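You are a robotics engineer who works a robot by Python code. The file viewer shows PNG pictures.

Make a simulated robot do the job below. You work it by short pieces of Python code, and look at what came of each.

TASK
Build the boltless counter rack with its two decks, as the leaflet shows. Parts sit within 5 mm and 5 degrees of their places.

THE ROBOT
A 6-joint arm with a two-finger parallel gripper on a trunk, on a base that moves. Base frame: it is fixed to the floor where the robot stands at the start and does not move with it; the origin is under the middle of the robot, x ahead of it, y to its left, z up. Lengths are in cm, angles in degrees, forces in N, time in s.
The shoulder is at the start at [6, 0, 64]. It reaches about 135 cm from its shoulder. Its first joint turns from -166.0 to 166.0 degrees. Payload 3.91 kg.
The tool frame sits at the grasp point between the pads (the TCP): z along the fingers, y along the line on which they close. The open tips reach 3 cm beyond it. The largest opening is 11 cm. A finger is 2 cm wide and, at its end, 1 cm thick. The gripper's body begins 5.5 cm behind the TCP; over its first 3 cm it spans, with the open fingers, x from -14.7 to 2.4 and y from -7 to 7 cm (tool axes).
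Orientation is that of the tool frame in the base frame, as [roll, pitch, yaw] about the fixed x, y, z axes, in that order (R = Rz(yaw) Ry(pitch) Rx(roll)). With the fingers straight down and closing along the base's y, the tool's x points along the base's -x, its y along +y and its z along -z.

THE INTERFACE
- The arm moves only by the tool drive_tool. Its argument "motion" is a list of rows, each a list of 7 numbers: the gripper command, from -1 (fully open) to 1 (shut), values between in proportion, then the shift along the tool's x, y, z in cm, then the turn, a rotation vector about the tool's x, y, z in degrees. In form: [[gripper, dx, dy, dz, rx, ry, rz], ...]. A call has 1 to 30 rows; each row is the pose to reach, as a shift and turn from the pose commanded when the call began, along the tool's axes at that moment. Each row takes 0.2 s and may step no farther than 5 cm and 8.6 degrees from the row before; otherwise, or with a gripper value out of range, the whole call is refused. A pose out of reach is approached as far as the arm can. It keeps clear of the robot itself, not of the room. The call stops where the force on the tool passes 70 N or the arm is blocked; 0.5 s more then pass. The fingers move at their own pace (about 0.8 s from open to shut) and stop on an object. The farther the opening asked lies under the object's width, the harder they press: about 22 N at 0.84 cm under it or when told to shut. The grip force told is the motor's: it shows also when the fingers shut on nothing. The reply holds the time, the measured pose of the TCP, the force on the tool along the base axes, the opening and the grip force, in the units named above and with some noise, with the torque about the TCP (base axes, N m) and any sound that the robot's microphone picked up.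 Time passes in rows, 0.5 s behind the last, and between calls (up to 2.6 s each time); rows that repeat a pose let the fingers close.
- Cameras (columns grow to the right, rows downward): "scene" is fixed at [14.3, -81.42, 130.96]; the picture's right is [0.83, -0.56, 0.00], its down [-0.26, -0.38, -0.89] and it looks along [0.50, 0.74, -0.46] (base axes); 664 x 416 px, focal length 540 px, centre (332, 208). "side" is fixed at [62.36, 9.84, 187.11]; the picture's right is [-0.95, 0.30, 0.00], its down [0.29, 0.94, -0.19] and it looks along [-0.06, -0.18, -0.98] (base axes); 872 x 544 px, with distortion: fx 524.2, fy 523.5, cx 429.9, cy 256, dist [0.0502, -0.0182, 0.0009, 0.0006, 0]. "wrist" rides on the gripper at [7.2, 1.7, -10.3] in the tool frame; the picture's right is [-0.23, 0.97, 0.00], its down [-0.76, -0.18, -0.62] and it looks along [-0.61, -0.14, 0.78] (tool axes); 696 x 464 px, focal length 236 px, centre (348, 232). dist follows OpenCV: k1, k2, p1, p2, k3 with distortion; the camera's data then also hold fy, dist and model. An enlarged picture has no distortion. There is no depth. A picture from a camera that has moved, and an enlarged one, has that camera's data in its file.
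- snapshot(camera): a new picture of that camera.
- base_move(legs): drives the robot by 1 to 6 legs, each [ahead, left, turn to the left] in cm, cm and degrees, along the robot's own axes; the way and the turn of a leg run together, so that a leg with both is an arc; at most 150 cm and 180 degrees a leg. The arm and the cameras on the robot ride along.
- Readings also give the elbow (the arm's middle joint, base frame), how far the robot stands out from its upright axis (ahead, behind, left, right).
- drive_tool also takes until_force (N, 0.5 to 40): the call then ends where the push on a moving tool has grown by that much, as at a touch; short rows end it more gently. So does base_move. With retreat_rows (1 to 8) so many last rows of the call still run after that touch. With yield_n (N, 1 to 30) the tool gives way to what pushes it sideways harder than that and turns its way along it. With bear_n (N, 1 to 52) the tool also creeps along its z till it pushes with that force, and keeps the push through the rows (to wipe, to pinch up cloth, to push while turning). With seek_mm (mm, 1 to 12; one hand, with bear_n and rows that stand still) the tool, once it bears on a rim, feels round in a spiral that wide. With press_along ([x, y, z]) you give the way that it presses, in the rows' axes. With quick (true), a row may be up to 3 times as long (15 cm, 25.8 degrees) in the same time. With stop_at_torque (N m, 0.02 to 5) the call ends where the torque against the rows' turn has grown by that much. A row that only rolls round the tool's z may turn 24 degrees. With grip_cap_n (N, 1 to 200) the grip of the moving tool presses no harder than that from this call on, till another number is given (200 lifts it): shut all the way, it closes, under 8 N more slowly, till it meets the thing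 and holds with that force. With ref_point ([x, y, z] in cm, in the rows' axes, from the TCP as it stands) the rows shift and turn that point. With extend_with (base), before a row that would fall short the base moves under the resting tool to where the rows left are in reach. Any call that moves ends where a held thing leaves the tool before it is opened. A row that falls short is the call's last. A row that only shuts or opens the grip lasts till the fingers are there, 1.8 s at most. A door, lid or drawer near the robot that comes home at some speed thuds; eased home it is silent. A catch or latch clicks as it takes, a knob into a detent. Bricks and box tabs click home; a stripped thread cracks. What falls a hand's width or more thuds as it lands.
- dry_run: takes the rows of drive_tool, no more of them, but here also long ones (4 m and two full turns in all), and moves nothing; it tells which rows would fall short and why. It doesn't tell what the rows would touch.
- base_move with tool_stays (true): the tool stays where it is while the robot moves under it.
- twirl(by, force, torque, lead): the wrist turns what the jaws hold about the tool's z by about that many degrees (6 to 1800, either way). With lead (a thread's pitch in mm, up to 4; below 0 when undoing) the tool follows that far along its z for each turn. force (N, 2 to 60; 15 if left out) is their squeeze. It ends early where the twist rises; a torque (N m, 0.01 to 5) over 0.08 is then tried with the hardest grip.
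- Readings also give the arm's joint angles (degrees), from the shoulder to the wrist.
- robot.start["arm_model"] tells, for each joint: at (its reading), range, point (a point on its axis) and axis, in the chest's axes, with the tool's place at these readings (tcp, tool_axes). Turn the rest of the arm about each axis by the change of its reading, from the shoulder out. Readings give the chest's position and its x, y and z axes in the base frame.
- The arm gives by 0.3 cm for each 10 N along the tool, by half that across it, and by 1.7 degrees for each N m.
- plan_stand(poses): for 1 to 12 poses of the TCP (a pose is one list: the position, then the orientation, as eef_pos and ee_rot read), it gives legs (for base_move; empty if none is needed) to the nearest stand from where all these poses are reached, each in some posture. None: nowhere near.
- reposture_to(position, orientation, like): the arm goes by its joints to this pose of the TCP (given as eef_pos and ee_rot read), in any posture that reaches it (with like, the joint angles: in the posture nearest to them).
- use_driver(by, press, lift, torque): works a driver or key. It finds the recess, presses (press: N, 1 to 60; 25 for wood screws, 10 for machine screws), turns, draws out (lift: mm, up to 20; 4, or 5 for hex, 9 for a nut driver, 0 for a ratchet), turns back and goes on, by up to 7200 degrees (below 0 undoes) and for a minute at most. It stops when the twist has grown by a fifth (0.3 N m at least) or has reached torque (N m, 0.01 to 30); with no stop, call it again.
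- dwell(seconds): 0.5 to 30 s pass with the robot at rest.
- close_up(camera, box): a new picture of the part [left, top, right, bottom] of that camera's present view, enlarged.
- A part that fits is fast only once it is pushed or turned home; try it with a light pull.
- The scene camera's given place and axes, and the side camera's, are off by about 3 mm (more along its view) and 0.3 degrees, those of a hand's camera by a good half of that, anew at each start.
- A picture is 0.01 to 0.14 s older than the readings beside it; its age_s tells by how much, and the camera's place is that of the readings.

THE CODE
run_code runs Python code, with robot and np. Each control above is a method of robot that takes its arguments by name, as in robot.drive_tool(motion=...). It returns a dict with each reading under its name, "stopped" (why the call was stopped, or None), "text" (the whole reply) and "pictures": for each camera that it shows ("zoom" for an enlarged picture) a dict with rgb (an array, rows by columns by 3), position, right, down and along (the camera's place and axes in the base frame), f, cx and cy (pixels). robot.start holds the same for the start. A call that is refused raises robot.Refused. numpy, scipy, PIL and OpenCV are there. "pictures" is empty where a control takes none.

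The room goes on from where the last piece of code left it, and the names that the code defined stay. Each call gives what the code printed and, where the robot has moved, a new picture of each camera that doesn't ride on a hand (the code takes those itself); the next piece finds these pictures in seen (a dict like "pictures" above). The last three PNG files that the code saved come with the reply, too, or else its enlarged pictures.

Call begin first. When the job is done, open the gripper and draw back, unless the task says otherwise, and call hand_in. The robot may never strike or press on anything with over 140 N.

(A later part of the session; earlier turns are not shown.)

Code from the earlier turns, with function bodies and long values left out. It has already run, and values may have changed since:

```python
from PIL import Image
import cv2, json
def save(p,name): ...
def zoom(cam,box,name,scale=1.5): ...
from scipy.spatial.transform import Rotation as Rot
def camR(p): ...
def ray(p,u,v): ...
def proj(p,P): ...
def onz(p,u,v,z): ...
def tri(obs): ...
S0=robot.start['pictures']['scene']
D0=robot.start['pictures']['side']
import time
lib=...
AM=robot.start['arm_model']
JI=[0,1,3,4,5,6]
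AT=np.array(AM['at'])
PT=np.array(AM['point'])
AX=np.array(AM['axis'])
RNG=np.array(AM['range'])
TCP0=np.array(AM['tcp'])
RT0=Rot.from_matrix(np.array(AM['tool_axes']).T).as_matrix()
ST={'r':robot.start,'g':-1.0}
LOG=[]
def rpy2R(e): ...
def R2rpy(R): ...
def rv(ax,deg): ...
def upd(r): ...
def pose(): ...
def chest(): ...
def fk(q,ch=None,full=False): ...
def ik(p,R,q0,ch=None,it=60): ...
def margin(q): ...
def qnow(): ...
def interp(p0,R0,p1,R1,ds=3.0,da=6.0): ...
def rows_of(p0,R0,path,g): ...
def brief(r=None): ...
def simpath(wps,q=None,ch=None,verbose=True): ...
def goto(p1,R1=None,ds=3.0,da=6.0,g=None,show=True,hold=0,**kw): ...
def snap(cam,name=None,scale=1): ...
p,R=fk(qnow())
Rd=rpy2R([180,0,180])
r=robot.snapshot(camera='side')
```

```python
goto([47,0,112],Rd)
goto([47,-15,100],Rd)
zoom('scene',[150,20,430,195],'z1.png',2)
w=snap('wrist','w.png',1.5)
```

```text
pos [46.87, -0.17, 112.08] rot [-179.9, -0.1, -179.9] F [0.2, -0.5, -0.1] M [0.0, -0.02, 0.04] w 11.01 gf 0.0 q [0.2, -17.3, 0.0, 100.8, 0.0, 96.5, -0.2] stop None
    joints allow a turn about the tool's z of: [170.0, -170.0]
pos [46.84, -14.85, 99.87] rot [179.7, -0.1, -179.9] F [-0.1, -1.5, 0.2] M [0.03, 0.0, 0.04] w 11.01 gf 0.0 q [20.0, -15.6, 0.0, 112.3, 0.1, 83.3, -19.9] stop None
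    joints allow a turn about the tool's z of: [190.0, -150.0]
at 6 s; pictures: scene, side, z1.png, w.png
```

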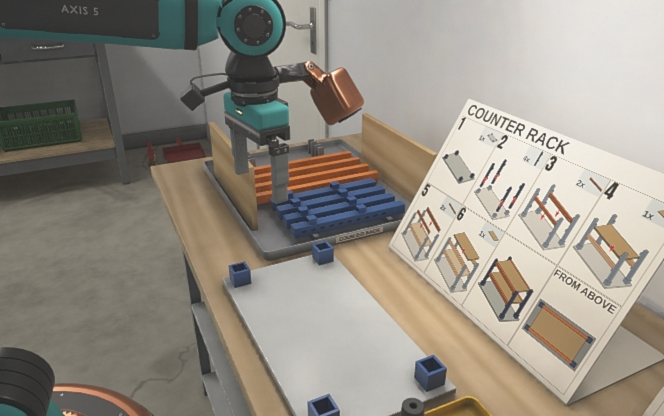

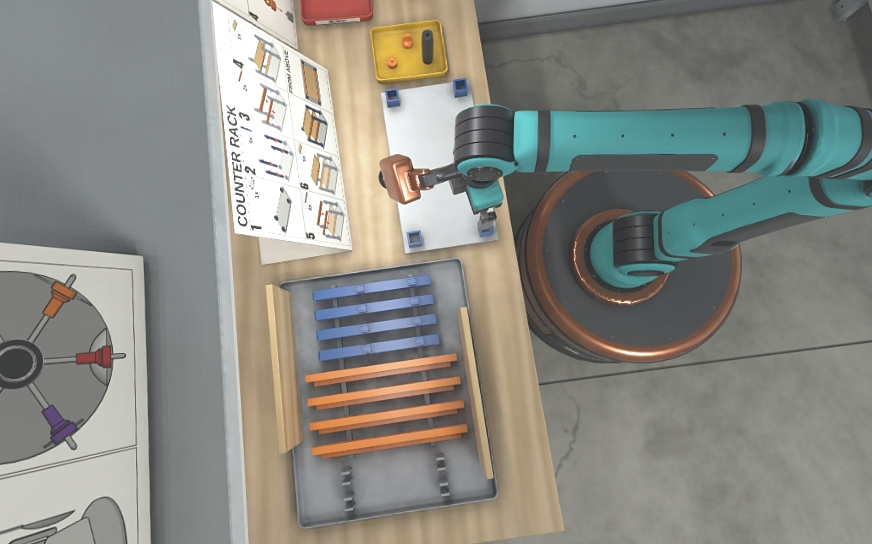

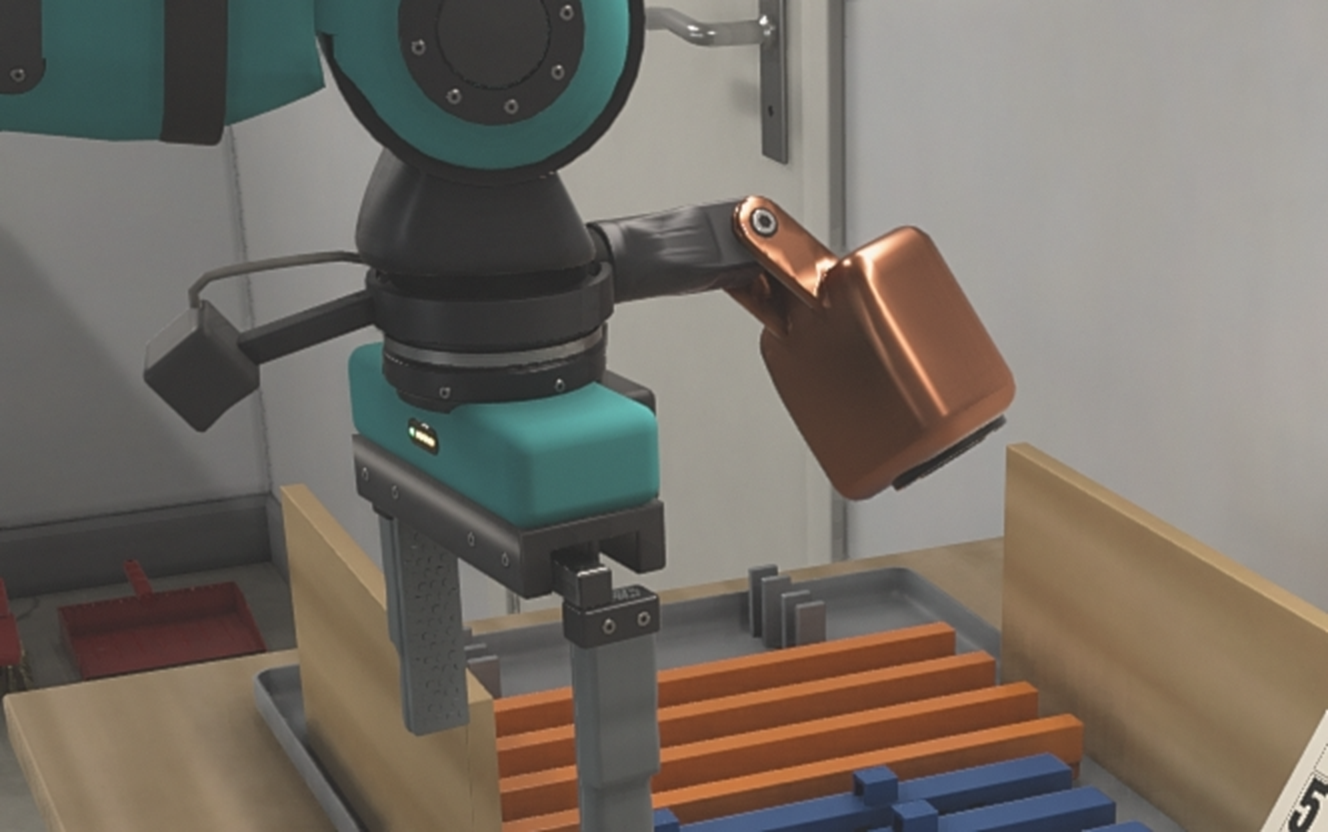

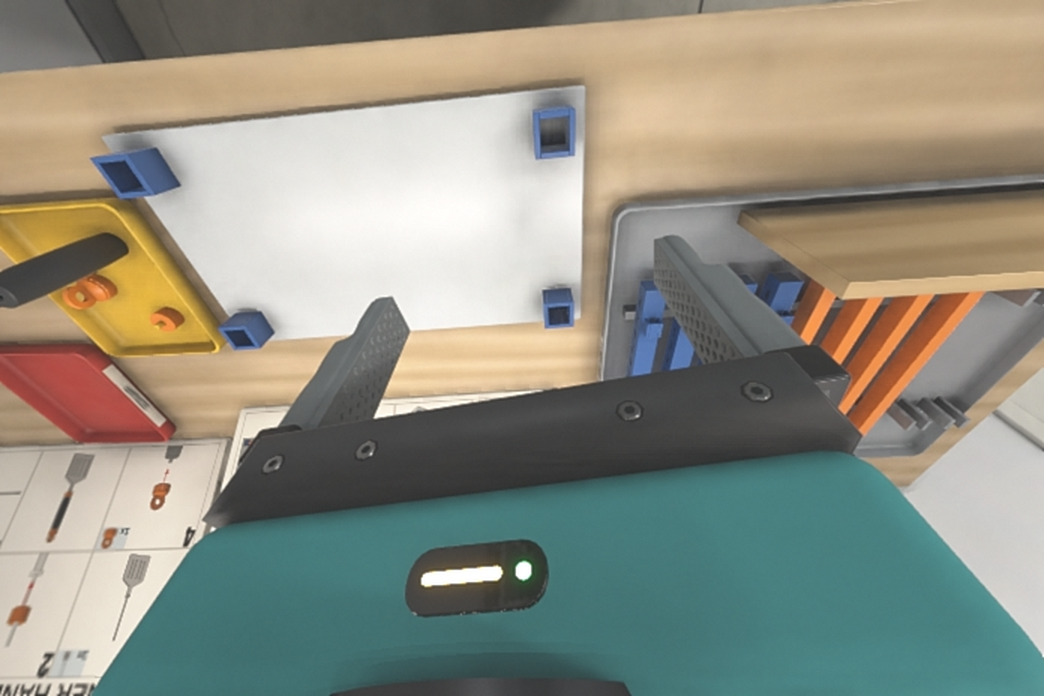

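```python
t=time.time()
rs=[robot.dwell(seconds=0.5) for i in range(12)]
print(time.time()-t)
for k in ['eef_pos','ee_rot','ft_force','moment','joint angles','chest position','robot x, y, heading','gripper_width']:
    a=np.array([r[k] for r in rs],float)
    if k=='ee_rot': a=np.where(a<-90,a+360,a)
    print(k,a.mean(0).round(3),a.std(0).round(3))
print([r['clock'] for r in rs])
ws=[snap('wrist') for i in range(4)]
for w in ws: print(w['position'],w['along'],w['right'])
print(rs[-1]['text'])
```

```text
3.7921783924102783
eef_pos [ 46.86 -14.83  99.87] [0. 0. 0.]
ee_rot [180.   -0.1 180. ] [0. 0. 0.]
ft_force [ 0.17  0.07 -0.26] [0.52 0.52 0.38]
moment [ 0.01 -0.01  0.01] [0.02 0.02 0.02]
joint angles [ 19.9  -15.6    0.   112.33   0.    83.2  -19.9 ] [0.   0.   0.   0.05 0.   0.   0.  ]
chest position [ 6.11 -0.03 63.81] [0. 0. 0.]
robot x, y, heading [-0.23  0.03 -0.1 ] [0. 0. 0.]
gripper_width 11.01 0.0
[6.3, 6.8, 7.3, 7.8, 8.3, 8.8, 9.3, 9.8, 10.3, 10.9, 11.4, 11.9]
[ 39.92 -13.03 110.25] [ 0.61 -0.14 -0.78] [ 0.23  0.97 -0.  ]
[ 39.92 -13.03 110.25] [ 0.61 -0.14 -0.78] [ 0.23  0.97 -0.  ]
[ 39.92 -13.03 110.25] [ 0.61 -0.14 -0.78] [ 0.23  0.97 -0.  ]
[ 39.92 -13.03 110.25] [ 0.61 -0.14 -0.78] [ 0.23  0.97 -0.  ]
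clock: 11.9
eef_pos: [46.86, -14.83, 99.87]
ee_rot: [180.0, -0.1, -180.0]
ft_force: [0.3, 0.6, 0.2]
mean force: [0.29, -0.07, -0.18]
moment: [0.02, 0.02, 0.03]
gripper_width: 11.01
grip_force: 0.1
joint angles: [19.9, -15.6, 0.0, 112.3, 0.0, 83.2, -19.9]
elbow: [-4.63, 4.02, 122.33]
robot x, y, heading: [-0.23, 0.03, -0.1]
stands out: [61.9, 30.5, 30.5, 30.5]
chest position: [6.11, -0.03, 63.81]
chest axes: [[1.0, 0.0, -0.0017], [0.0, 1.0, 0.0003], [0.0017, -0.0003, 1.0]]
at 12 s; pictures: scene, side
```

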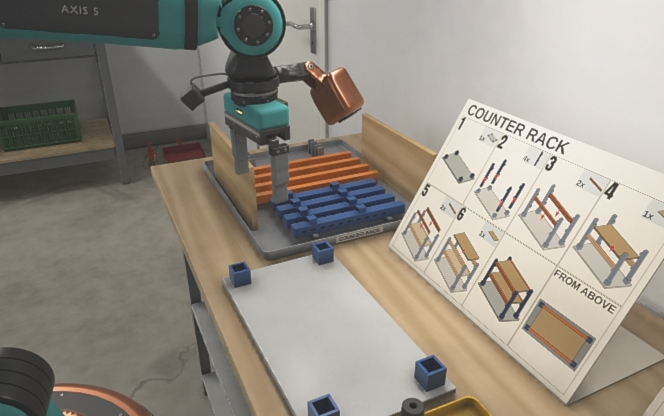

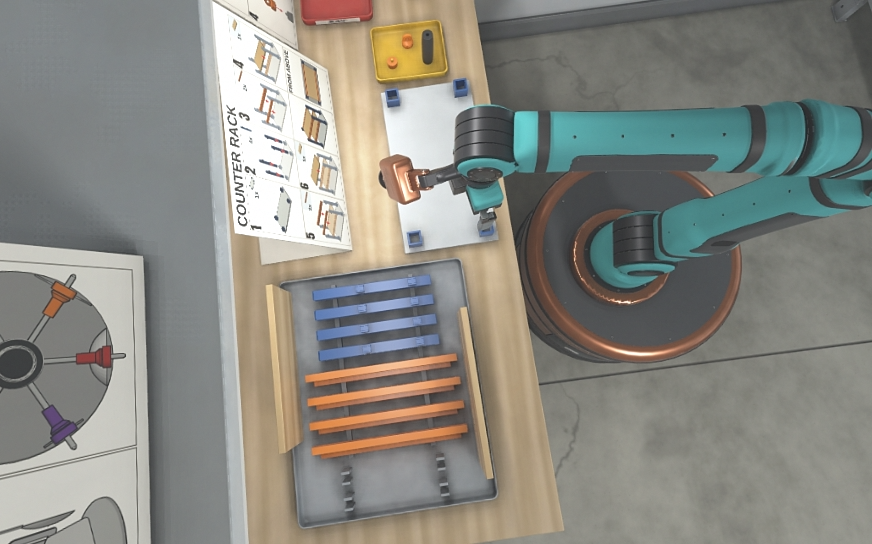

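```python
def settle(t=0.5): return upd(robot.dwell(seconds=t))
def camtool(w):
    p,R=pose(); return R.T@(w['position']-p), np.degrees(Rot.from_matrix(R.T@camR(w)).as_rotvec())
settle()
views=[]
def view(name=None,scale=1.5):
    w=snap('wrist',name,scale); w=dict(w); w['pose']=pose(); w['q']=qnow(); return w
for P in ([47,-15,100],[47,-15.5,100],[47,-16,100],[47,-25,100],[53,-25,100],[53,-35,100],[53,-25,97],[53,-15,97],[47,-15,100]):
    goto(P,Rd,show=False);a=pose();settle();w=view();views.append(w)
    p,R=pose()
    print(P,a[0],p,R2rpy(R),camtool(w),fk(qnow())[0]-p)
```

```text
[47, -15, 100] [ 47.08 -14.98 100.01] [ 47.07 -14.99 100.01] [179.5   0.1 180. ] (array([  7.23,   1.79, -10.44]), array([-27.46, -34.43,  98.68])) [-0.23 -0.09  0.03]
[47, -15.5, 100] [ 47.01 -15.52  99.86] [ 46.98 -15.54  99.86] [-179.8    0.2 -180. ] (array([  7.12,   1.62, -10.41]), array([-27.36, -34.51,  98.78])) [-0.19 -0.16  0.01]
[47, -16, 100] [ 47.17 -16.07 100.01] [ 47.16 -16.07 100.03] [179.9  -0.2 180. ] (array([  7.29,   1.79, -10.43]), array([-27.37, -34.6 ,  98.8 ])) [-0.31 -0.11  0.01]
[47, -25, 100] [ 46.82 -24.97 100.04] [ 46.76 -25.05  99.92] [179.9   0.1 179.9] (array([  7.04,   1.77, -10.57]), array([-27.42, -34.53,  98.63])) [-0.16 -0.09  0.27]
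[53, -25, 100] [ 52.99 -24.97 100.13] [ 53.03 -24.98 100.11] [179.9   0.1 179.9] (array([  7.16,   1.87, -10.52]), array([-27.41, -34.66,  98.67])) [-0.16 -0.09  0.18]
[53, -35, 100] [ 52.95 -34.81  99.89] [ 52.98 -35.06  99.98] [-179.7   -0.2  180. ] (array([  7.11,   1.85, -10.41]), array([-27.41, -34.68,  98.77])) [-0.25 -0.07  0.05]
[53, -25, 97] [ 53.1  -24.87  96.93] [ 52.9  -24.85  97.01] [-180.     0.  -179.9] (array([  6.94,   1.68, -10.32]), array([-27.38, -34.54,  98.85])) [-0.16 -0.21  0.08]
[53, -15, 97] [ 53.07 -15.08  97.02] [ 53.06 -15.08  97.  ] [-180.     0.  -179.9] (array([  7.19,   1.82, -10.45]), array([-27.33, -34.49,  98.86])) [-0.27 -0.03  0.17]
[47, -15, 100] [ 47.02 -14.86 100.2 ] [ 47.03 -14.85 100.25] [-180.     0.  -179.9] (array([  7.21,   1.72, -10.25]), array([-27.28, -34.51,  98.91])) [-0.28 -0.17  0.  ]
at 28 s; pictures: scene, side
```

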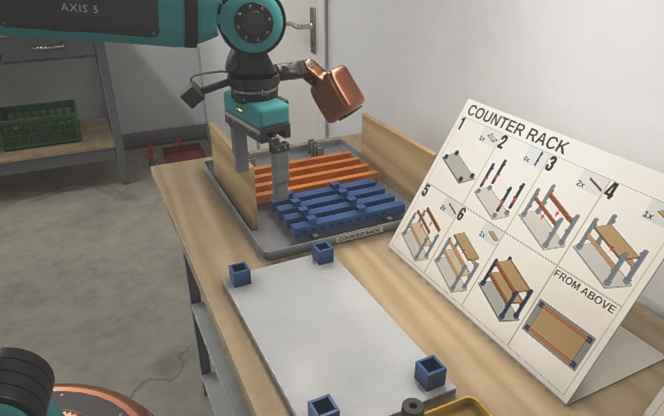

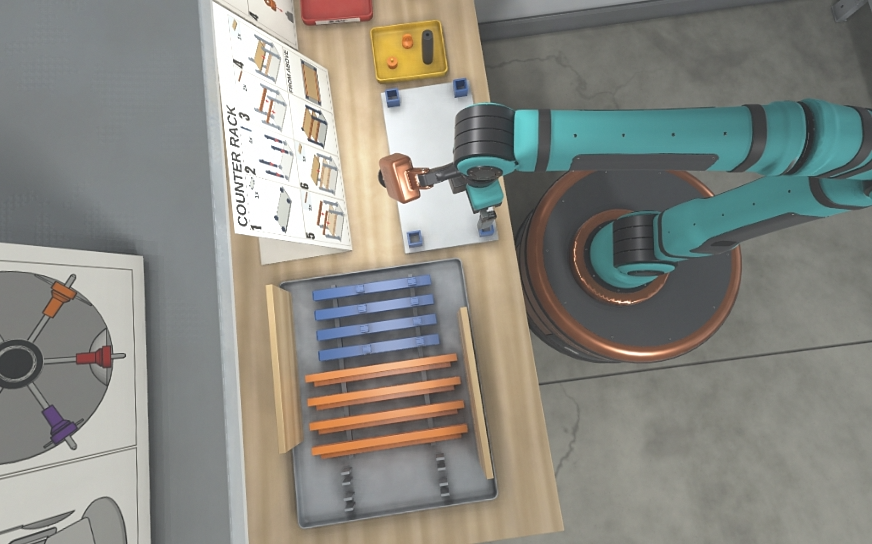

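```python
def zoomat(cam,P,mag=6,name=None,scale=1.5,base=None):
    b=base or (snap('wrist') if cam=='wrist' else {'scene':S0,'side':D0}[cam])
    H,W=b['rgb'].shape[:2]
    u,v=proj(b,P)[0]; w=W/mag/2;h=H/mag/2
    u=min(max(u,w),W-w);v=min(max(v,h),H-h)
    r=robot.close_up(camera=cam,box=[float(u-w),float(v-h),float(u+w),float(v+h)])
    p=dict(r['pictures']['zoom']);p['cam']=cam;p['pose']=pose();p['q']=qnow();p['w']=ST['r']['gripper_width']
    if name:
        im=Image.fromarray(np.asarray(p['rgb']).astype(np.uint8))
        if scale!=1: im=im.resize((int(im.width*scale),int(im.height*scale)),Image.LANCZOS)
        im.save(name)
    return p
SK=np.array([[43.46,-11.63,82.2],[58.19,-13.83,82.2],[53.77,-45.37,82.2],[39.11,-43.0,82.2]])
a=zoomat('wrist',SK[0]-[0,0,1],6,'z1.png')
print({k:v for k,v in a.items() if k!='rgb'})
b=zoomat('scene',SK[2]-[0,0,1],6,'z2.png')
print({k:v for k,v in b.items() if k!='rgb'})
c=zoomat('side',SK[1]-[0,0,1],12,'z3.png',1)
print({k:v for k,v in c.items() if k!='rgb'})
```

```text
{'position': array([ 39.82, -13.14, 110.5 ]), 'right': array([ 0.23,  0.97, -0.  ]), 'down': array([ 0.76, -0.18,  0.62]), 'along': array([ 0.61, -0.14, -0.78]), 'f': 1417.2, 'cx': 216.6, 'cy': 1125.1, 'age_s': 0.014, 'cam': 'wrist', 'pose': (array([ 47.03, -14.85, 100.25]), array([[-1., -0., -0.],
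       [-0.,  1.,  0.],
       [ 0.,  0., -1.]])), 'q': array([ 20. , -15.6,   0. , 112. ,   0. ,  83.5, -20. ]), 'w': 11.01}
{'position': array([ 14.3 , -81.42, 130.96]), 'right': array([ 0.83, -0.56,  0.  ]), 'down': array([-0.26, -0.38, -0.89]), 'along': array([ 0.5 ,  0.74, -0.46]), 'f': 3240.7, 'cx': -247.7, 'cy': -761.6, 'age_s': 0.045, 'cam': 'scene', 'pose': (array([ 47.03, -14.85, 100.25]), array([[-1., -0., -0.],
       [-0.,  1.,  0.],
       [ 0.,  0., -1.]])), 'q': array([ 20. , -15.6,   0. , 112. ,   0. ,  83.5, -20. ]), 'w': 11.01}
{'position': array([ 62.36,   9.84, 187.11]), 'right': array([-0.95,  0.3 ,  0.  ]), 'down': array([ 0.29,  0.94, -0.19]), 'along': array([-0.06, -0.18, -0.98]), 'f': 6282.2, 'cx': 613.8, 'cy': 488.3, 'age_s': 0.029, 'cam': 'side', 'pose': (array([ 47.03, -14.85, 100.25]), array([[-1., -0., -0.],
       [-0.,  1.,  0.],
       [ 0.,  0., -1.]])), 'q': array([ 20. , -15.6,   0. , 112. ,   0. ,  83.5, -20. ]), 'w': 11.01}
at 28 s; pictures: z1.png, z2.png, z3.png
```

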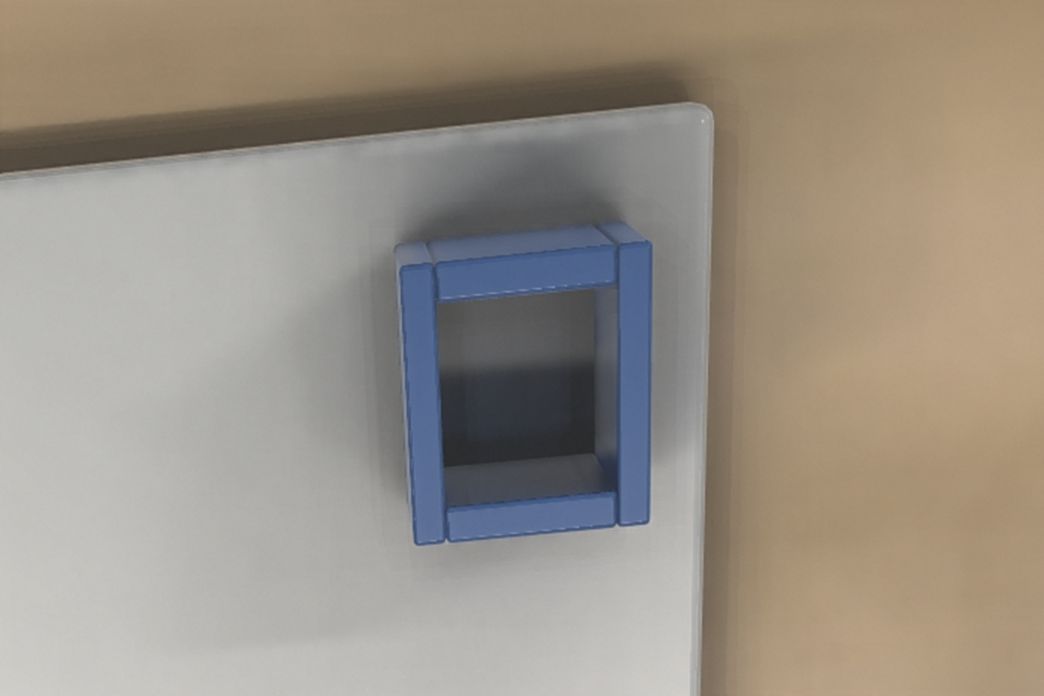

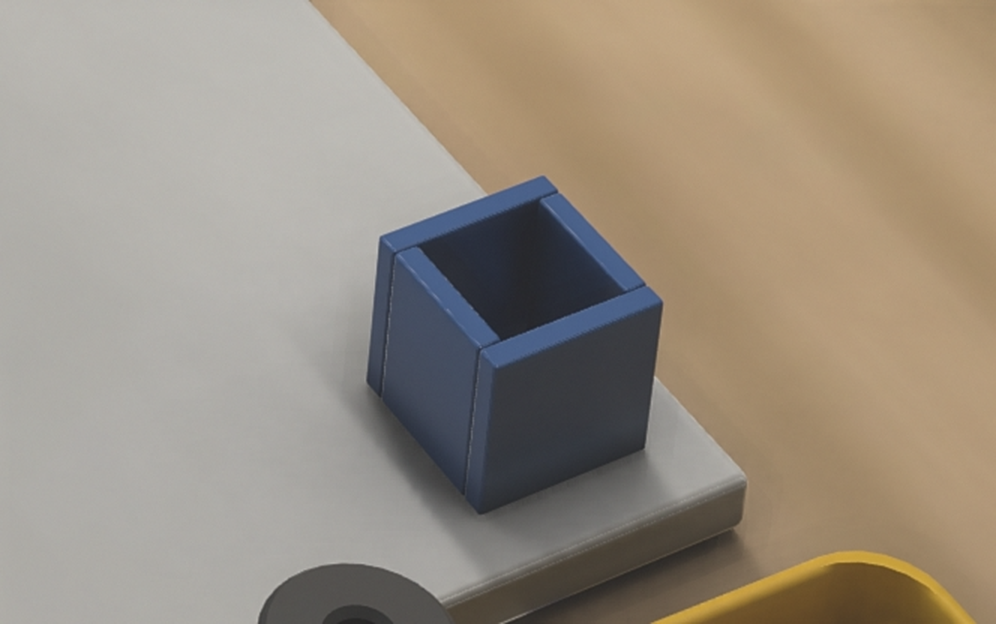

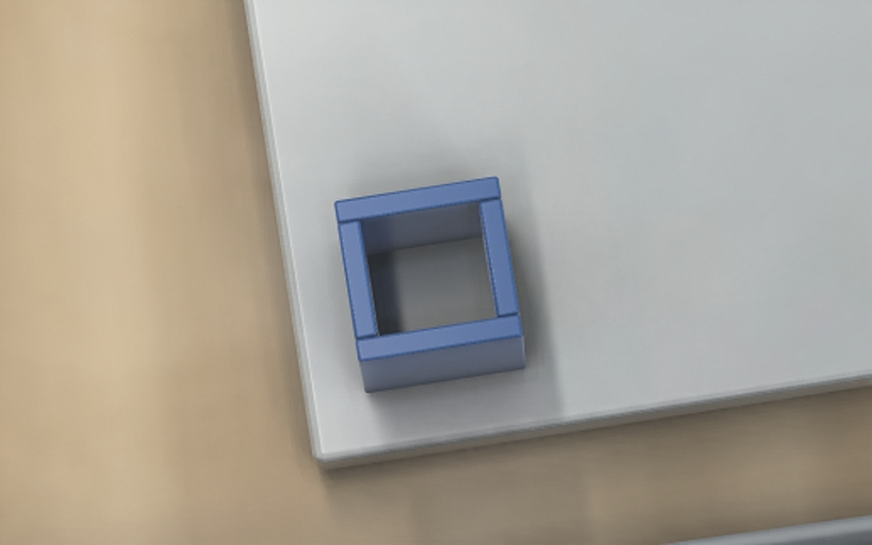

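```python
for n,a,b in [('leaf top L',(469,99),(234,235)),('leaf bot L',(390,246),(353,250)),('leaf bot R',(568,403),(326,50)),('handle top',(413,407),(428,34)),('table corner',(151,165),(564,529))]:
    print(n,tri([(S0,*a),(D0,*b)]))
for n,uv,z in [('table edge',(474,0),78.3),('table edge',(520,260),78.3),('leaf top R',(213,0),106),('handle bot',(428,62),79),('wall',(230,300),78.3),('tray',(458,260),80),('tray',(497,497),80),('tray',(300,528),80)]:
    print(n,onz(D0,*uv,z))
zoom('side',[280,0,480,110],'z1.png',1.2)
```

```text
leaf top L (array([ 86.72, -17.74, 104.72]), [0.09, 0.09])
leaf bot L (array([ 71.57, -15.96,  78.81]), [0.3, 0.3])
leaf bot R (array([ 63.92, -59.27,  81.73]), [0.76, 0.76])
handle top (array([ 43.29, -53.17,  87.94]), [0.17, 0.17])
table corner (array([47.6 , 47.97, 78.8 ]), [0.16, 0.16])
table edge [ 28.65 -64.15  78.3 ]
table edge [38.37 -3.34 78.3 ]
leaf top R [ 79.85 -58.36 106.  ]
handle bot [ 43.46 -52.17  79.  ]
wall [ 98.41 -13.29  78.3 ]
tray [51.   -6.96 80.  ]
tray [58.06 38.65 80.  ]
tray [94.93 32.66 80.  ]
at 28 s; pictures: z1.png
```

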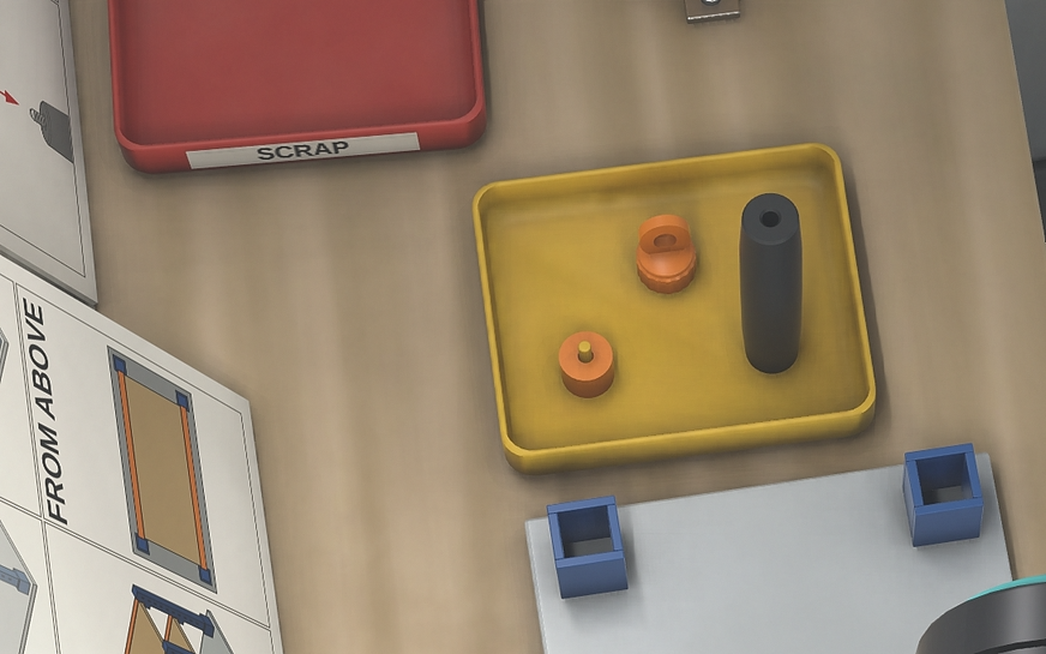

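```python
def Rz(a): return rv([0,0,1],a)
def Rx(a): return rv([1,0,0],a)
def Ry(a): return rv([0,1,0],a)
def wvis(w,P):
    q=(np.array(P)-w['position'])@camR(w)
    if q[2]<1: return False
    u,v=proj(w,P)[0]
    return 15<u<681 and 15<v<285-0.1*(u-150)
CAL=[]
def calviews(targets,mag=5):
    settle(); w=snap('wrist'); vid=len(set(c['vid'] for c in CAL if c['cam']=='wrist')); n=0
    for P in targets:
        if wvis(w,P):
            z=zoomat('wrist',P,mag,base=w); z['vid']=vid; CAL.append(z); n+=1
    return n
poses=[([47,-22,100],Rd),([52,-33,100],Rd),([52,-30,102],Rz(-45)@Rd),([50,-22,101],Rz(-90)@Rd),([50,-20,103],Rz(-90)@Rd@Ry(20)),([50,-30,103],Rz(-40)@Rd@Ry(20)),([50,-30,103],Rz(30)@Rd@Ry(20)),([50,-36,102],Rz(80)@Rd),([48,-25,100],Rz(45)@Rd@Rx(15)),([50,-17,98],Rd@Ry(15))]
simpath(poses)
```

```text
q [ 28. -13.   0. 110.  -0.  83. -28.] minmargin 31.7 maxstep 2.8 elbow [ -1.   4. 123.]
  q [ 35.  -3.   0. 101.  -0.  82. -35.] minmargin 31.7 maxstep 2.8 elbow [  7.  -1. 123.]
  q [ 33.  -4.   0. 100.  -0.  84.  12.] minmargin 30.7 maxstep 6.0 elbow [  6.  -0. 123.]
  q [ 26. -10.   0. 106.  -0.  83.  64.] minmargin 30.7 maxstep 6.5 elbow [  1.   2. 123.]
  q [ 31.  -8.   0. 104.  17.  95.  59.] minmargin 20.4 maxstep 6.5 elbow [  3.   2. 123.]
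  q [ 35.   1.   0.  95.   2. 104.   5.] minmargin 10.8 maxstep 6.5 elbow [ 10.  -3. 123.]
  q [ 28.  -3.   0.  99. -17.  95. -57.] minmargin 10.7 maxstep 6.5 elbow [  7.  -1. 123.]
  q [  39.   -3.    0.   98.   -0.   84. -119.] minmargin 10.7 maxstep 7.1 elbow [  7.  -1. 123.]
  q [ 29. -15.   0. 113.  -5.  68. -73.] minmargin 10.7 maxstep 7.6 elbow [ -4.   5. 122.]
  q [ 19.  -7.   0. 107.  -5.  94. -18.] minmargin 10.7 maxstep 7.6 elbow [  4.   1. 123.]
at 28 s; pictures: none, as the robot has not moved
```

```python
for P,R in poses:
    r=goto(P,R,show=False)
    n=calviews(SK-[0,0,1.2]); print(n,end=' ')
goto([40,10,112],Rd)
settle()
for cam,mag in (('side',10),('scene',6)):
    for P in SK:
        z=zoomat(cam,P-[0,0,1.2],mag); z['vid']=-1; CAL.append(z)
th=[cv2.resize(np.asarray(c['rgb']),(232,155)) for c in CAL]
while len(th)%6: th.append(th[0]*0)
Image.fromarray(np.vstack([np.hstack(th[i:i+6]) for i in range(0,len(th),6)]).astype(np.uint8)).save('m.png')
```

```text
4 2 2 3 2 3 3 3 3 4 pos [40.14, 10.28, 112.19] rot [-179.8, -0.1, 179.7] F [-0.4, 0.8, 0.8] M [-0.02, -0.01, 0.01] w 11.01 gf 0.1 q [-16.8, -22.1, 0.0, 104.2, -0.1, 97.9, 17.1] stop None
    joints allow a turn about the tool's z of: [150.0, -180.0]
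at 58 s; pictures: scene, side, m.png
```

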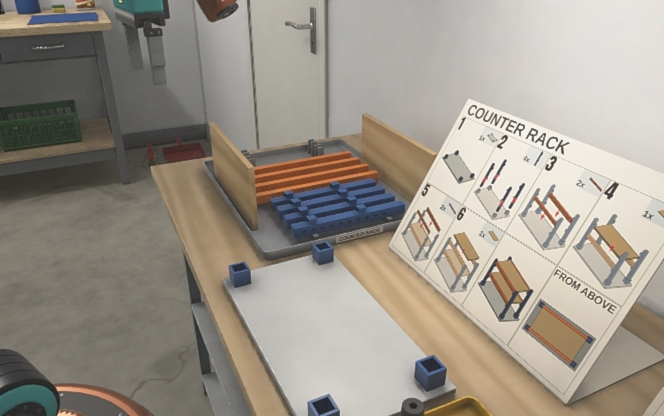

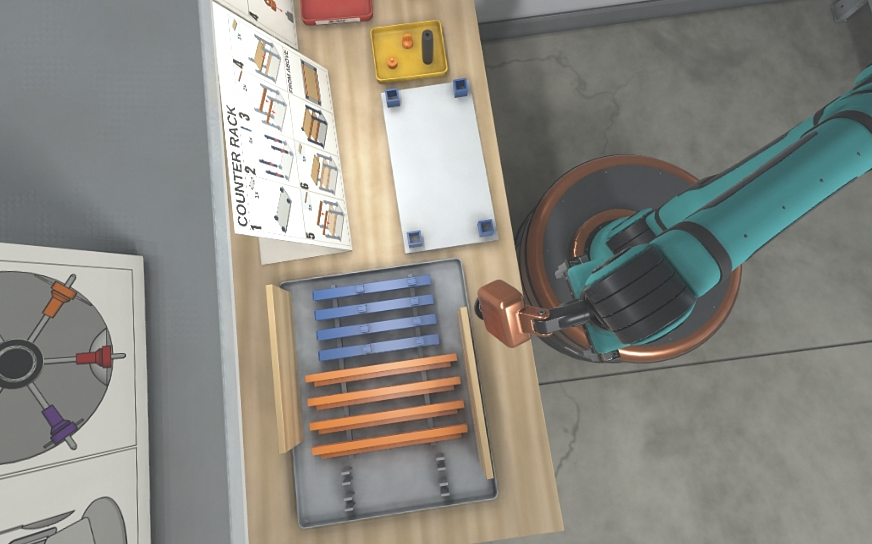

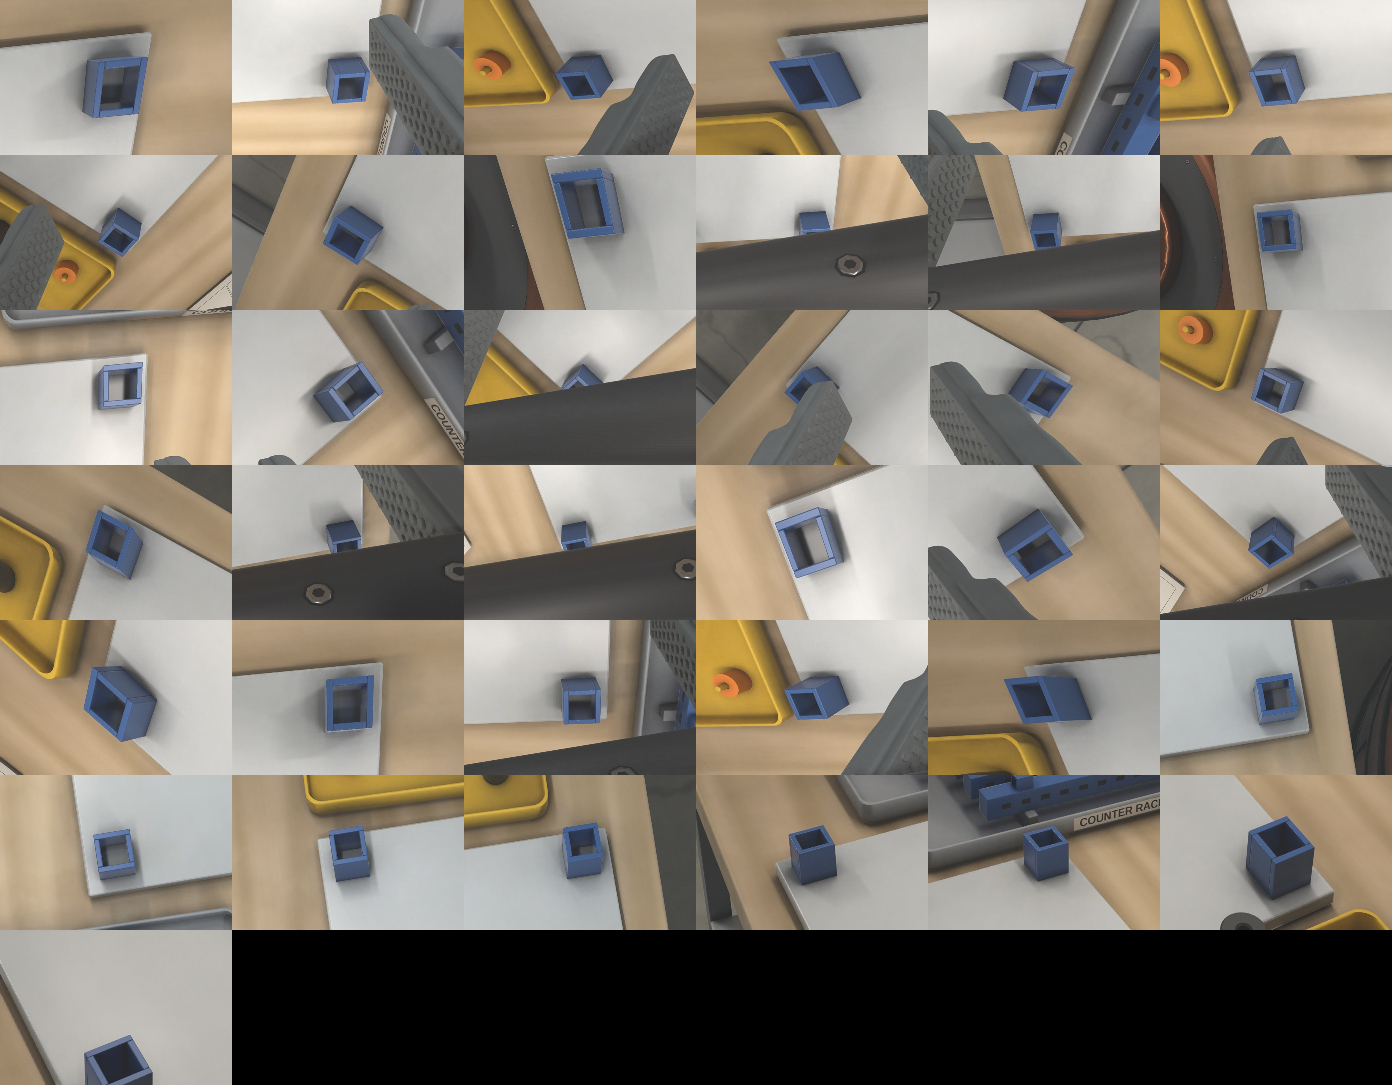

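```python
lib2=r'''
from scipy.optimize import least_squares
from scipy.ndimage import map_coordinates, gaussian_filter
_c=np.array([[i,j,k] for i in(-1,1) for j in(-1,1) for k in(-1,1)],float)
_e=np.array([(a,b) for a in range(8) for b in range(a+1,8) if np.abs(_c[a]-_c[b]).sum()==2])
def mkbox(R,o,lo,hi):
    lo=np.array(lo,float);hi=np.array(hi,float); return (R,o+R@((lo+hi)/2),np.abs(hi-lo)/2)
def bedges(b):
    R,c,h=b; V=c+(_c*h)@R.T; return V[_e]
def occluded(o,P,boxes,eps=0.03):
    D=P-o; L=np.linalg.norm(D,axis=1); D=D/L[:,None]; out=np.zeros(len(P),bool)
    for R,c,h in boxes:
        hh=np.maximum(h-eps,1e-3); oo=(o-c)@R; dd=D@R; dd=np.where(np.abs(dd)<1e-9,1e-9,dd)
        t1=(-hh-oo)/dd;t2=(hh-oo)/dd
        tn=np.minimum(t1,t2).max(1);tf=np.maximum(t1,t2).min(1)
        out|=(tn<tf)&(tf>0)&(tn<L)
    return out
def handboxes(p,R,w,m=0.15,cam=None):
    B=[mkbox(R,p,[-2.5-m,-6-m,-10.5],[2.4+m,6+m,-5.5+m])]
    for s in(-1,1):
        B.append(mkbox(R,p,[-1-m,s*(w/2-m),-5.5],[1+m,s*(w/2+1.0+m),3+m]))
        B.append(mkbox(R,p,[-1.1-m,s*(w/2-m),-5.5],[1.1+m,s*(w/2+1.5+m),0.5+m]))
    if cam!='wrist':
        B+=[mkbox(R,p,[-15,-3,-14],[-3,3,-5.5]),mkbox(R,p,[-4.5,-5,-26],[4.5,5,-10]),mkbox(R,p,[3,0,-13],[10,4,-9])]
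    return B
CC={'scene':np.zeros(6),'side':np.zeros(6),'wrist':np.zeros(6)}
def corr(im,d=None,extra=None):
    d=CC[im['cam']] if d is None else d
    if extra is not None: d=d+extra
    if '_R' not in im: im['_R']=camR(im)
    R=im['_R']; return np.array(im['position'])+R@d[:3], R@Rot.from_rotvec(np.radians(d[3:])).as_matrix()
def cim(im):
    o,R=corr(im); q=dict(im); q.pop('_R',None); q.update(position=o,right=R[:,0],down=R[:,1],along=R[:,2]); return q
PXO=-0.5
def pj(im,o,R,P):
    q=(P-o)@R; return np.stack([q[:,0]/q[:,2]*im['f']+im['cx']+PXO,q[:,1]/q[:,2]*im['f']+im['cy']+PXO],1),q[:,2]
def feat(im):
    if '_F' not in im:
        a=np.asarray(im['rgb']).astype(np.float32); l=np.log(a+25)
        F=np.stack([l.mean(2)*0.8,(l[...,2]-l[...,0])*1.3,(l[...,1]-0.5*(l[...,0]+l[...,2]))],0)
        im['_F']=np.stack([gaussian_filter(f,0.8) for f in F]).astype(np.float32)
    return im['_F']
def samples(im,o,R,E,occ,step=8):
    H,W=im['rgb'].shape[:2]
    a,za=pj(im,o,R,E[:,0]);b,zb=pj(im,o,R,E[:,1]);I=[];T=[]
    for i in range(len(E)):
        if max(za[i],zb[i])<1: continue
        n=int(min(np.linalg.norm(a[i]-b[i])/step,300)) if min(za[i],zb[i])>1 else 300
        if n<1: continue
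        t=(np.arange(n)+0.5)/n
        L=np.linalg.norm(E[i,0]-E[i,1]); t=t[(t*L>0.1)&((1-t)*L>0.1)]
        I+=[i]*len(t);T+=list(t)
    I=np.array(I,int);T=np.array(T)
    if len(I)==0: return I,T
    P=E[I,0]+(E[I,1]-E[I,0])*T[:,None];u,z=pj(im,o,R,P)
    k=(z>1)&(u[:,0]>4)&(u[:,0]<W-5)&(u[:,1]>4)&(u[:,1]<H-5)
    I,T,P=I[k],T[k],P[k]
    if len(I)==0: return I,T
    k=~occluded(o,P,list(occ)+handboxes(*im['pose'],im['w'],cam=im['cam'])+im.get('occ',[]))
    return I[k],T[k]
def measure(im,o,R,E,occ,rcm,thr=0.02,step=8):
    I,T=samples(im,o,R,E,occ,step)
    if len(I)==0: return None
    P=E[I,0]+(E[I,1]-E[I,0])*T[:,None];u,z=pj(im,o,R,P)
    dE=E[I,1]-E[I,0];u2,_=pj(im,o,R,P+0.01*dE/np.linalg.norm(dE,axis=1)[:,None])
    d=u2-u;d/=np.linalg.norm(d,axis=1)[:,None]+1e-12;n=np.stack([-d[:,1],d[:,0]],1)
    rp=np.maximum(rcm*im['f']/z,2.5);K=int(min(np.ceil(rp.max()),60))+2;s=np.arange(-K,K+1)
    F=feat(im);pr=0
    for tt in(-2,0,2):
        X=u[:,None,:]+n[:,None,:]*s[None,:,None]+tt*d[:,None,:]
        pr=pr+np.stack([map_coordinates(f,[X[...,1],X[...,0]],order=1,mode='nearest') for f in F])/3
    G=np.linalg.norm(np.gradient(pr,axis=2),axis=0)
    pk=np.zeros_like(G,bool);pk[:,1:-1]=(G[:,1:-1]>=G[:,:-2])&(G[:,1:-1]>=G[:,2:])
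    Wt=G*pk*np.exp(-0.7*(s[None,:]/rp[:,None])**2)*(np.abs(s)[None,:]<=rp[:,None])
    j=np.clip(Wt.argmax(1),1,2*K-1);ar=np.arange(len(j));g0,g1,g2=G[ar,j-1],G[ar,j],G[ar,j+1]
    off=s[j]+np.clip(0.5*(g0-g2)/(g0-2*g1+g2-1e-9),-1,1)
    k=(Wt[ar,j]>0)&(g1>thr)
    return dict(I=I[k],T=T[k],u=(u+n*off[:,None])[k],n=n[k],sc=(z/im['f'])[k],g=g1[k],tot=len(I))
def fit(model,x0,prior,ims,ranges,cams=(),viewsig=None,sig=0.03,verbose=True,step=8,campri=None,thr=0.02):
    """x0: dict; prior: dict name->sigma for free params; model(x,im) -> (E,occ), model.per_im tells if it depends on im"""
    names=list(prior);x=dict(x0);nv=len(names)
    vids=sorted(set((im['cam'],im['vid']) for im in ims if im['cam']=='wrist')) if viewsig is not None else []
    campri=campri or {'scene':[.3,.3,.5,.3,.3,.3],'side':[.3,.3,.5,.3,.3,.3],'wrist':[.17,.17,.25,.17,.17,.17]}
    v=np.r_[[x[n] for n in names],np.concatenate([CC[c] for c in cams]) if cams else [],np.zeros(6*len(vids))]
    v0=np.r_[[x0[n] for n in names],np.zeros(6*len(cams)+6*len(vids))]
    sg=np.r_[[prior[n] for n in names],np.concatenate([campri[c] for c in cams]) if cams else [],np.tile(viewsig,len(vids)) if vids else []]
    per=getattr(model,'per_im',False)
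    def unpack(v):
        xx=dict(x);xx.update(zip(names,v[:nv]));cc=dict(CC)
        for i,c in enumerate(cams): cc[c]=v[nv+6*i:nv+6*i+6]
        k=nv+6*len(cams);vv={a:v[k+6*i:k+6*i+6] for i,a in enumerate(vids)}
        return xx,cc,vv
    def geo(v):
        xx,cc,vv=unpack(v);m=None if per else model(xx,None)
        return [(corr(im,cc[im['cam']],vv.get((im['cam'],im.get('vid')))),model(xx,im) if per else m) for im in ims]
    for rcm in ranges:
        Ms=[measure(im,o,R,E,occ,rcm,thr=thr,step=step) for im,((o,R),(E,occ)) in zip(ims,geo(v))]
        def res(v,split=False):
            out=[]
            for im,M,((o,R),(E,occ)) in zip(ims,Ms,geo(v)):
                if M is None or len(M['I'])==0: out.append(np.zeros(0));continue
                P=E[M['I'],0]+(E[M['I'],1]-E[M['I'],0])*M['T'][:,None];u,z=pj(im,o,R,P)
                out.append(((u-M['u'])*M['n']).sum(1)*M['sc'])
            return out if split else np.concatenate(out)
        s=max(sig,rcm/4)
        for it in range(4):
            r0=res(v)
            if it in(0,2): J=np.stack([(res(v+1e-4*np.eye(len(v))[i])-r0)/1e-4 for i in range(len(v))],1)
            w=1/(1+(r0/s)**2)/(sig*3)**2
            A=J.T@(J*w[:,None])+np.diag(1/sg**2);b=J.T@(r0*w)+(v-v0)/sg**2
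            v=v-np.linalg.solve(A,b)
    r0=res(v);xx,cc,vv=unpack(v);sd=np.sqrt(np.diag(np.linalg.inv(A)))
    for c in cams: CC[c]=cc[c].copy()
    if verbose:
        print('n',len(r0),'of',sum(M['tot'] for M in Ms if M),'med',round(float(np.median(np.abs(r0))),3),' '.join('%s=%.2f(%.2f)'%(n,xx[n],sd[i]) for i,n in enumerate(names)))
        for c in cams: print(c,CC[c])
    fit.vv=vv;fit.res=res(v,True);fit.sd=dict(zip(names,sd))
    return xx
def overlay(im,E,occ,scale=1.5,extra=None,col=(255,255,0)):
    o,R=corr(im,None,extra);I,T=samples(im,o,R,E,occ,5)
    a=cv2.resize(np.asarray(im['rgb']).astype(np.uint8),None,fx=scale,fy=scale,interpolation=cv2.INTER_CUBIC)
    if len(I):
        u,z=pj(im,o,R,E[I,0]+(E[I,1]-E[I,0])*T[:,None])
        for p in (u+0.5)*scale-0.5: cv2.circle(a,(int(p[0]*16),int(p[1]*16)),14,col,-1,cv2.LINE_AA,4)
    return a
def mosaic(arrs,name,cols=2,w=None):
    w=w or arrs[0].shape[1];h=int(w*0.667)
    th=[cv2.resize(np.asarray(a).astype(np.uint8),(w,h),interpolation=cv2.INTER_AREA) for a in arrs]
    while len(th)%cols: th.append(th[0]*0)
    Image.fromarray(np.vstack([np.hstack(th[i:i+cols]) for i in range(0,len(th),cols)])).save(name)
'''
open('lib2.py','w').write(lib2); exec(lib2)
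SG=[(-1,1),(1,1),(1,-1),(-1,-1)]
def plate_model(x,im=None):
    R=Rz(x['yaw']);o=np.array([x['x'],x['y'],x['z']]);E=[];O=[]
    so,si,h=x['so']/2,x['si']/2,x['hs']
    for a,b in SG:
        c=o+R@[a*x['Lx']/2,b*x['Ly']/2,0]
        E.append(bedges(mkbox(R,c,[-so,-so,-h],[so,so,0])))
        e=bedges(mkbox(R,c,[-si,-si,-h],[si,si,0]));E.append(e[np.abs(e[:,0,2]-e[:,1,2])<0.1])
        O+=[mkbox(R,c,[-so,-so,-h],[-si,so,0]),mkbox(R,c,[si,-so,-h],[so,so,0]),mkbox(R,c,[-so,-so,-h],[so,-si,0]),mkbox(R,c,[-so,si,-h],[so,so,0])]
    return np.concatenate(E),O
PL=dict(x=48.63,y=-28.46,z=82.15,yaw=-8.2,Lx=14.87,Ly=31.76,so=2.8,si=2.05,hs=3.0)
t=time.time()
PL=fit(plate_model,PL,dict(x=2,y=2,z=2,yaw=2,Lx=1,Ly=1,so=.05,si=.05,hs=.3),CAL,[0.8,0.6,0.4,0.3],cams=('scene','side','wrist'))
PL=fit(plate_model,PL,dict(x=2,y=2,z=2,yaw=2,Lx=1,Ly=1,so=.3,si=.3,hs=.3),CAL,[0.25,0.15,0.1],cams=('scene','side','wrist'),viewsig=[.03,.03,.03,.03,.03,.03])
print(time.time()-t)
for k,v in fit.vv.items(): print(k,v)
E,O=plate_model(PL)
mosaic([overlay(CAL[i],E,O,1,fit.vv.get((CAL[i]['cam'],CAL[i]['vid']))) for i in (0,8,21,30,32,35)],'m.png',2)
```

```text
n 4749 of 4810 med 0.082 x=48.92(0.00) y=-28.53(0.00) z=82.42(0.02) yaw=-8.45(0.02) Lx=15.14(0.01) Ly=32.18(0.02) so=2.68(0.01) si=2.45(0.01) hs=3.25(0.01)
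scene [-0.42 -0.46 -0.23 -0.15  0.41  0.17]
side [-0.07  0.82 -0.65  0.31 -0.23  0.17]
wrist [-0.02  0.24 -0.57  0.12 -0.03  0.06]
n 3502 of 4648 med 0.025 x=48.91(0.02) y=-28.48(0.02) z=82.36(0.07) yaw=-8.33(0.07) Lx=15.14(0.03) Ly=32.10(0.06) so=2.50(0.01) si=2.44(0.01) hs=3.38(0.02)
scene [-0.35 -0.6  -0.22 -0.27  0.27  0.04]
side [-0.2   0.   -1.19 -0.19 -0.15 -0.  ]
wrist [ 0.01  0.24 -0.4   0.2  -0.   -0.03]
8.80148196220398
('wrist', 0) [-0.01  0.01  0.03 -0.   -0.02 -0.  ]
('wrist', 1) [ 0.05 -0.03  0.    0.01  0.03  0.01]
('wrist', 2) [-0.   -0.01 -0.02  0.01 -0.01  0.  ]
('wrist', 3) [-0.01  0.01  0.   -0.   -0.   -0.01]
('wrist', 4) [-0.04  0.02  0.01 -0.01 -0.02 -0.02]
('wrist', 5) [ 0.06 -0.01 -0.02  0.01  0.05 -0.  ]
('wrist', 6) [ 0.01  0.    0.04 -0.01  0.01 -0.02]
('wrist', 7) [-0.02 -0.03 -0.06  0.02 -0.01  0.  ]
('wrist', 8) [ 0.02  0.02 -0.02  0.   -0.01  0.04]
('wrist', 9) [-0.04  0.02  0.03 -0.01 -0.01 -0.01]
at 58 s; pictures: m.png
```

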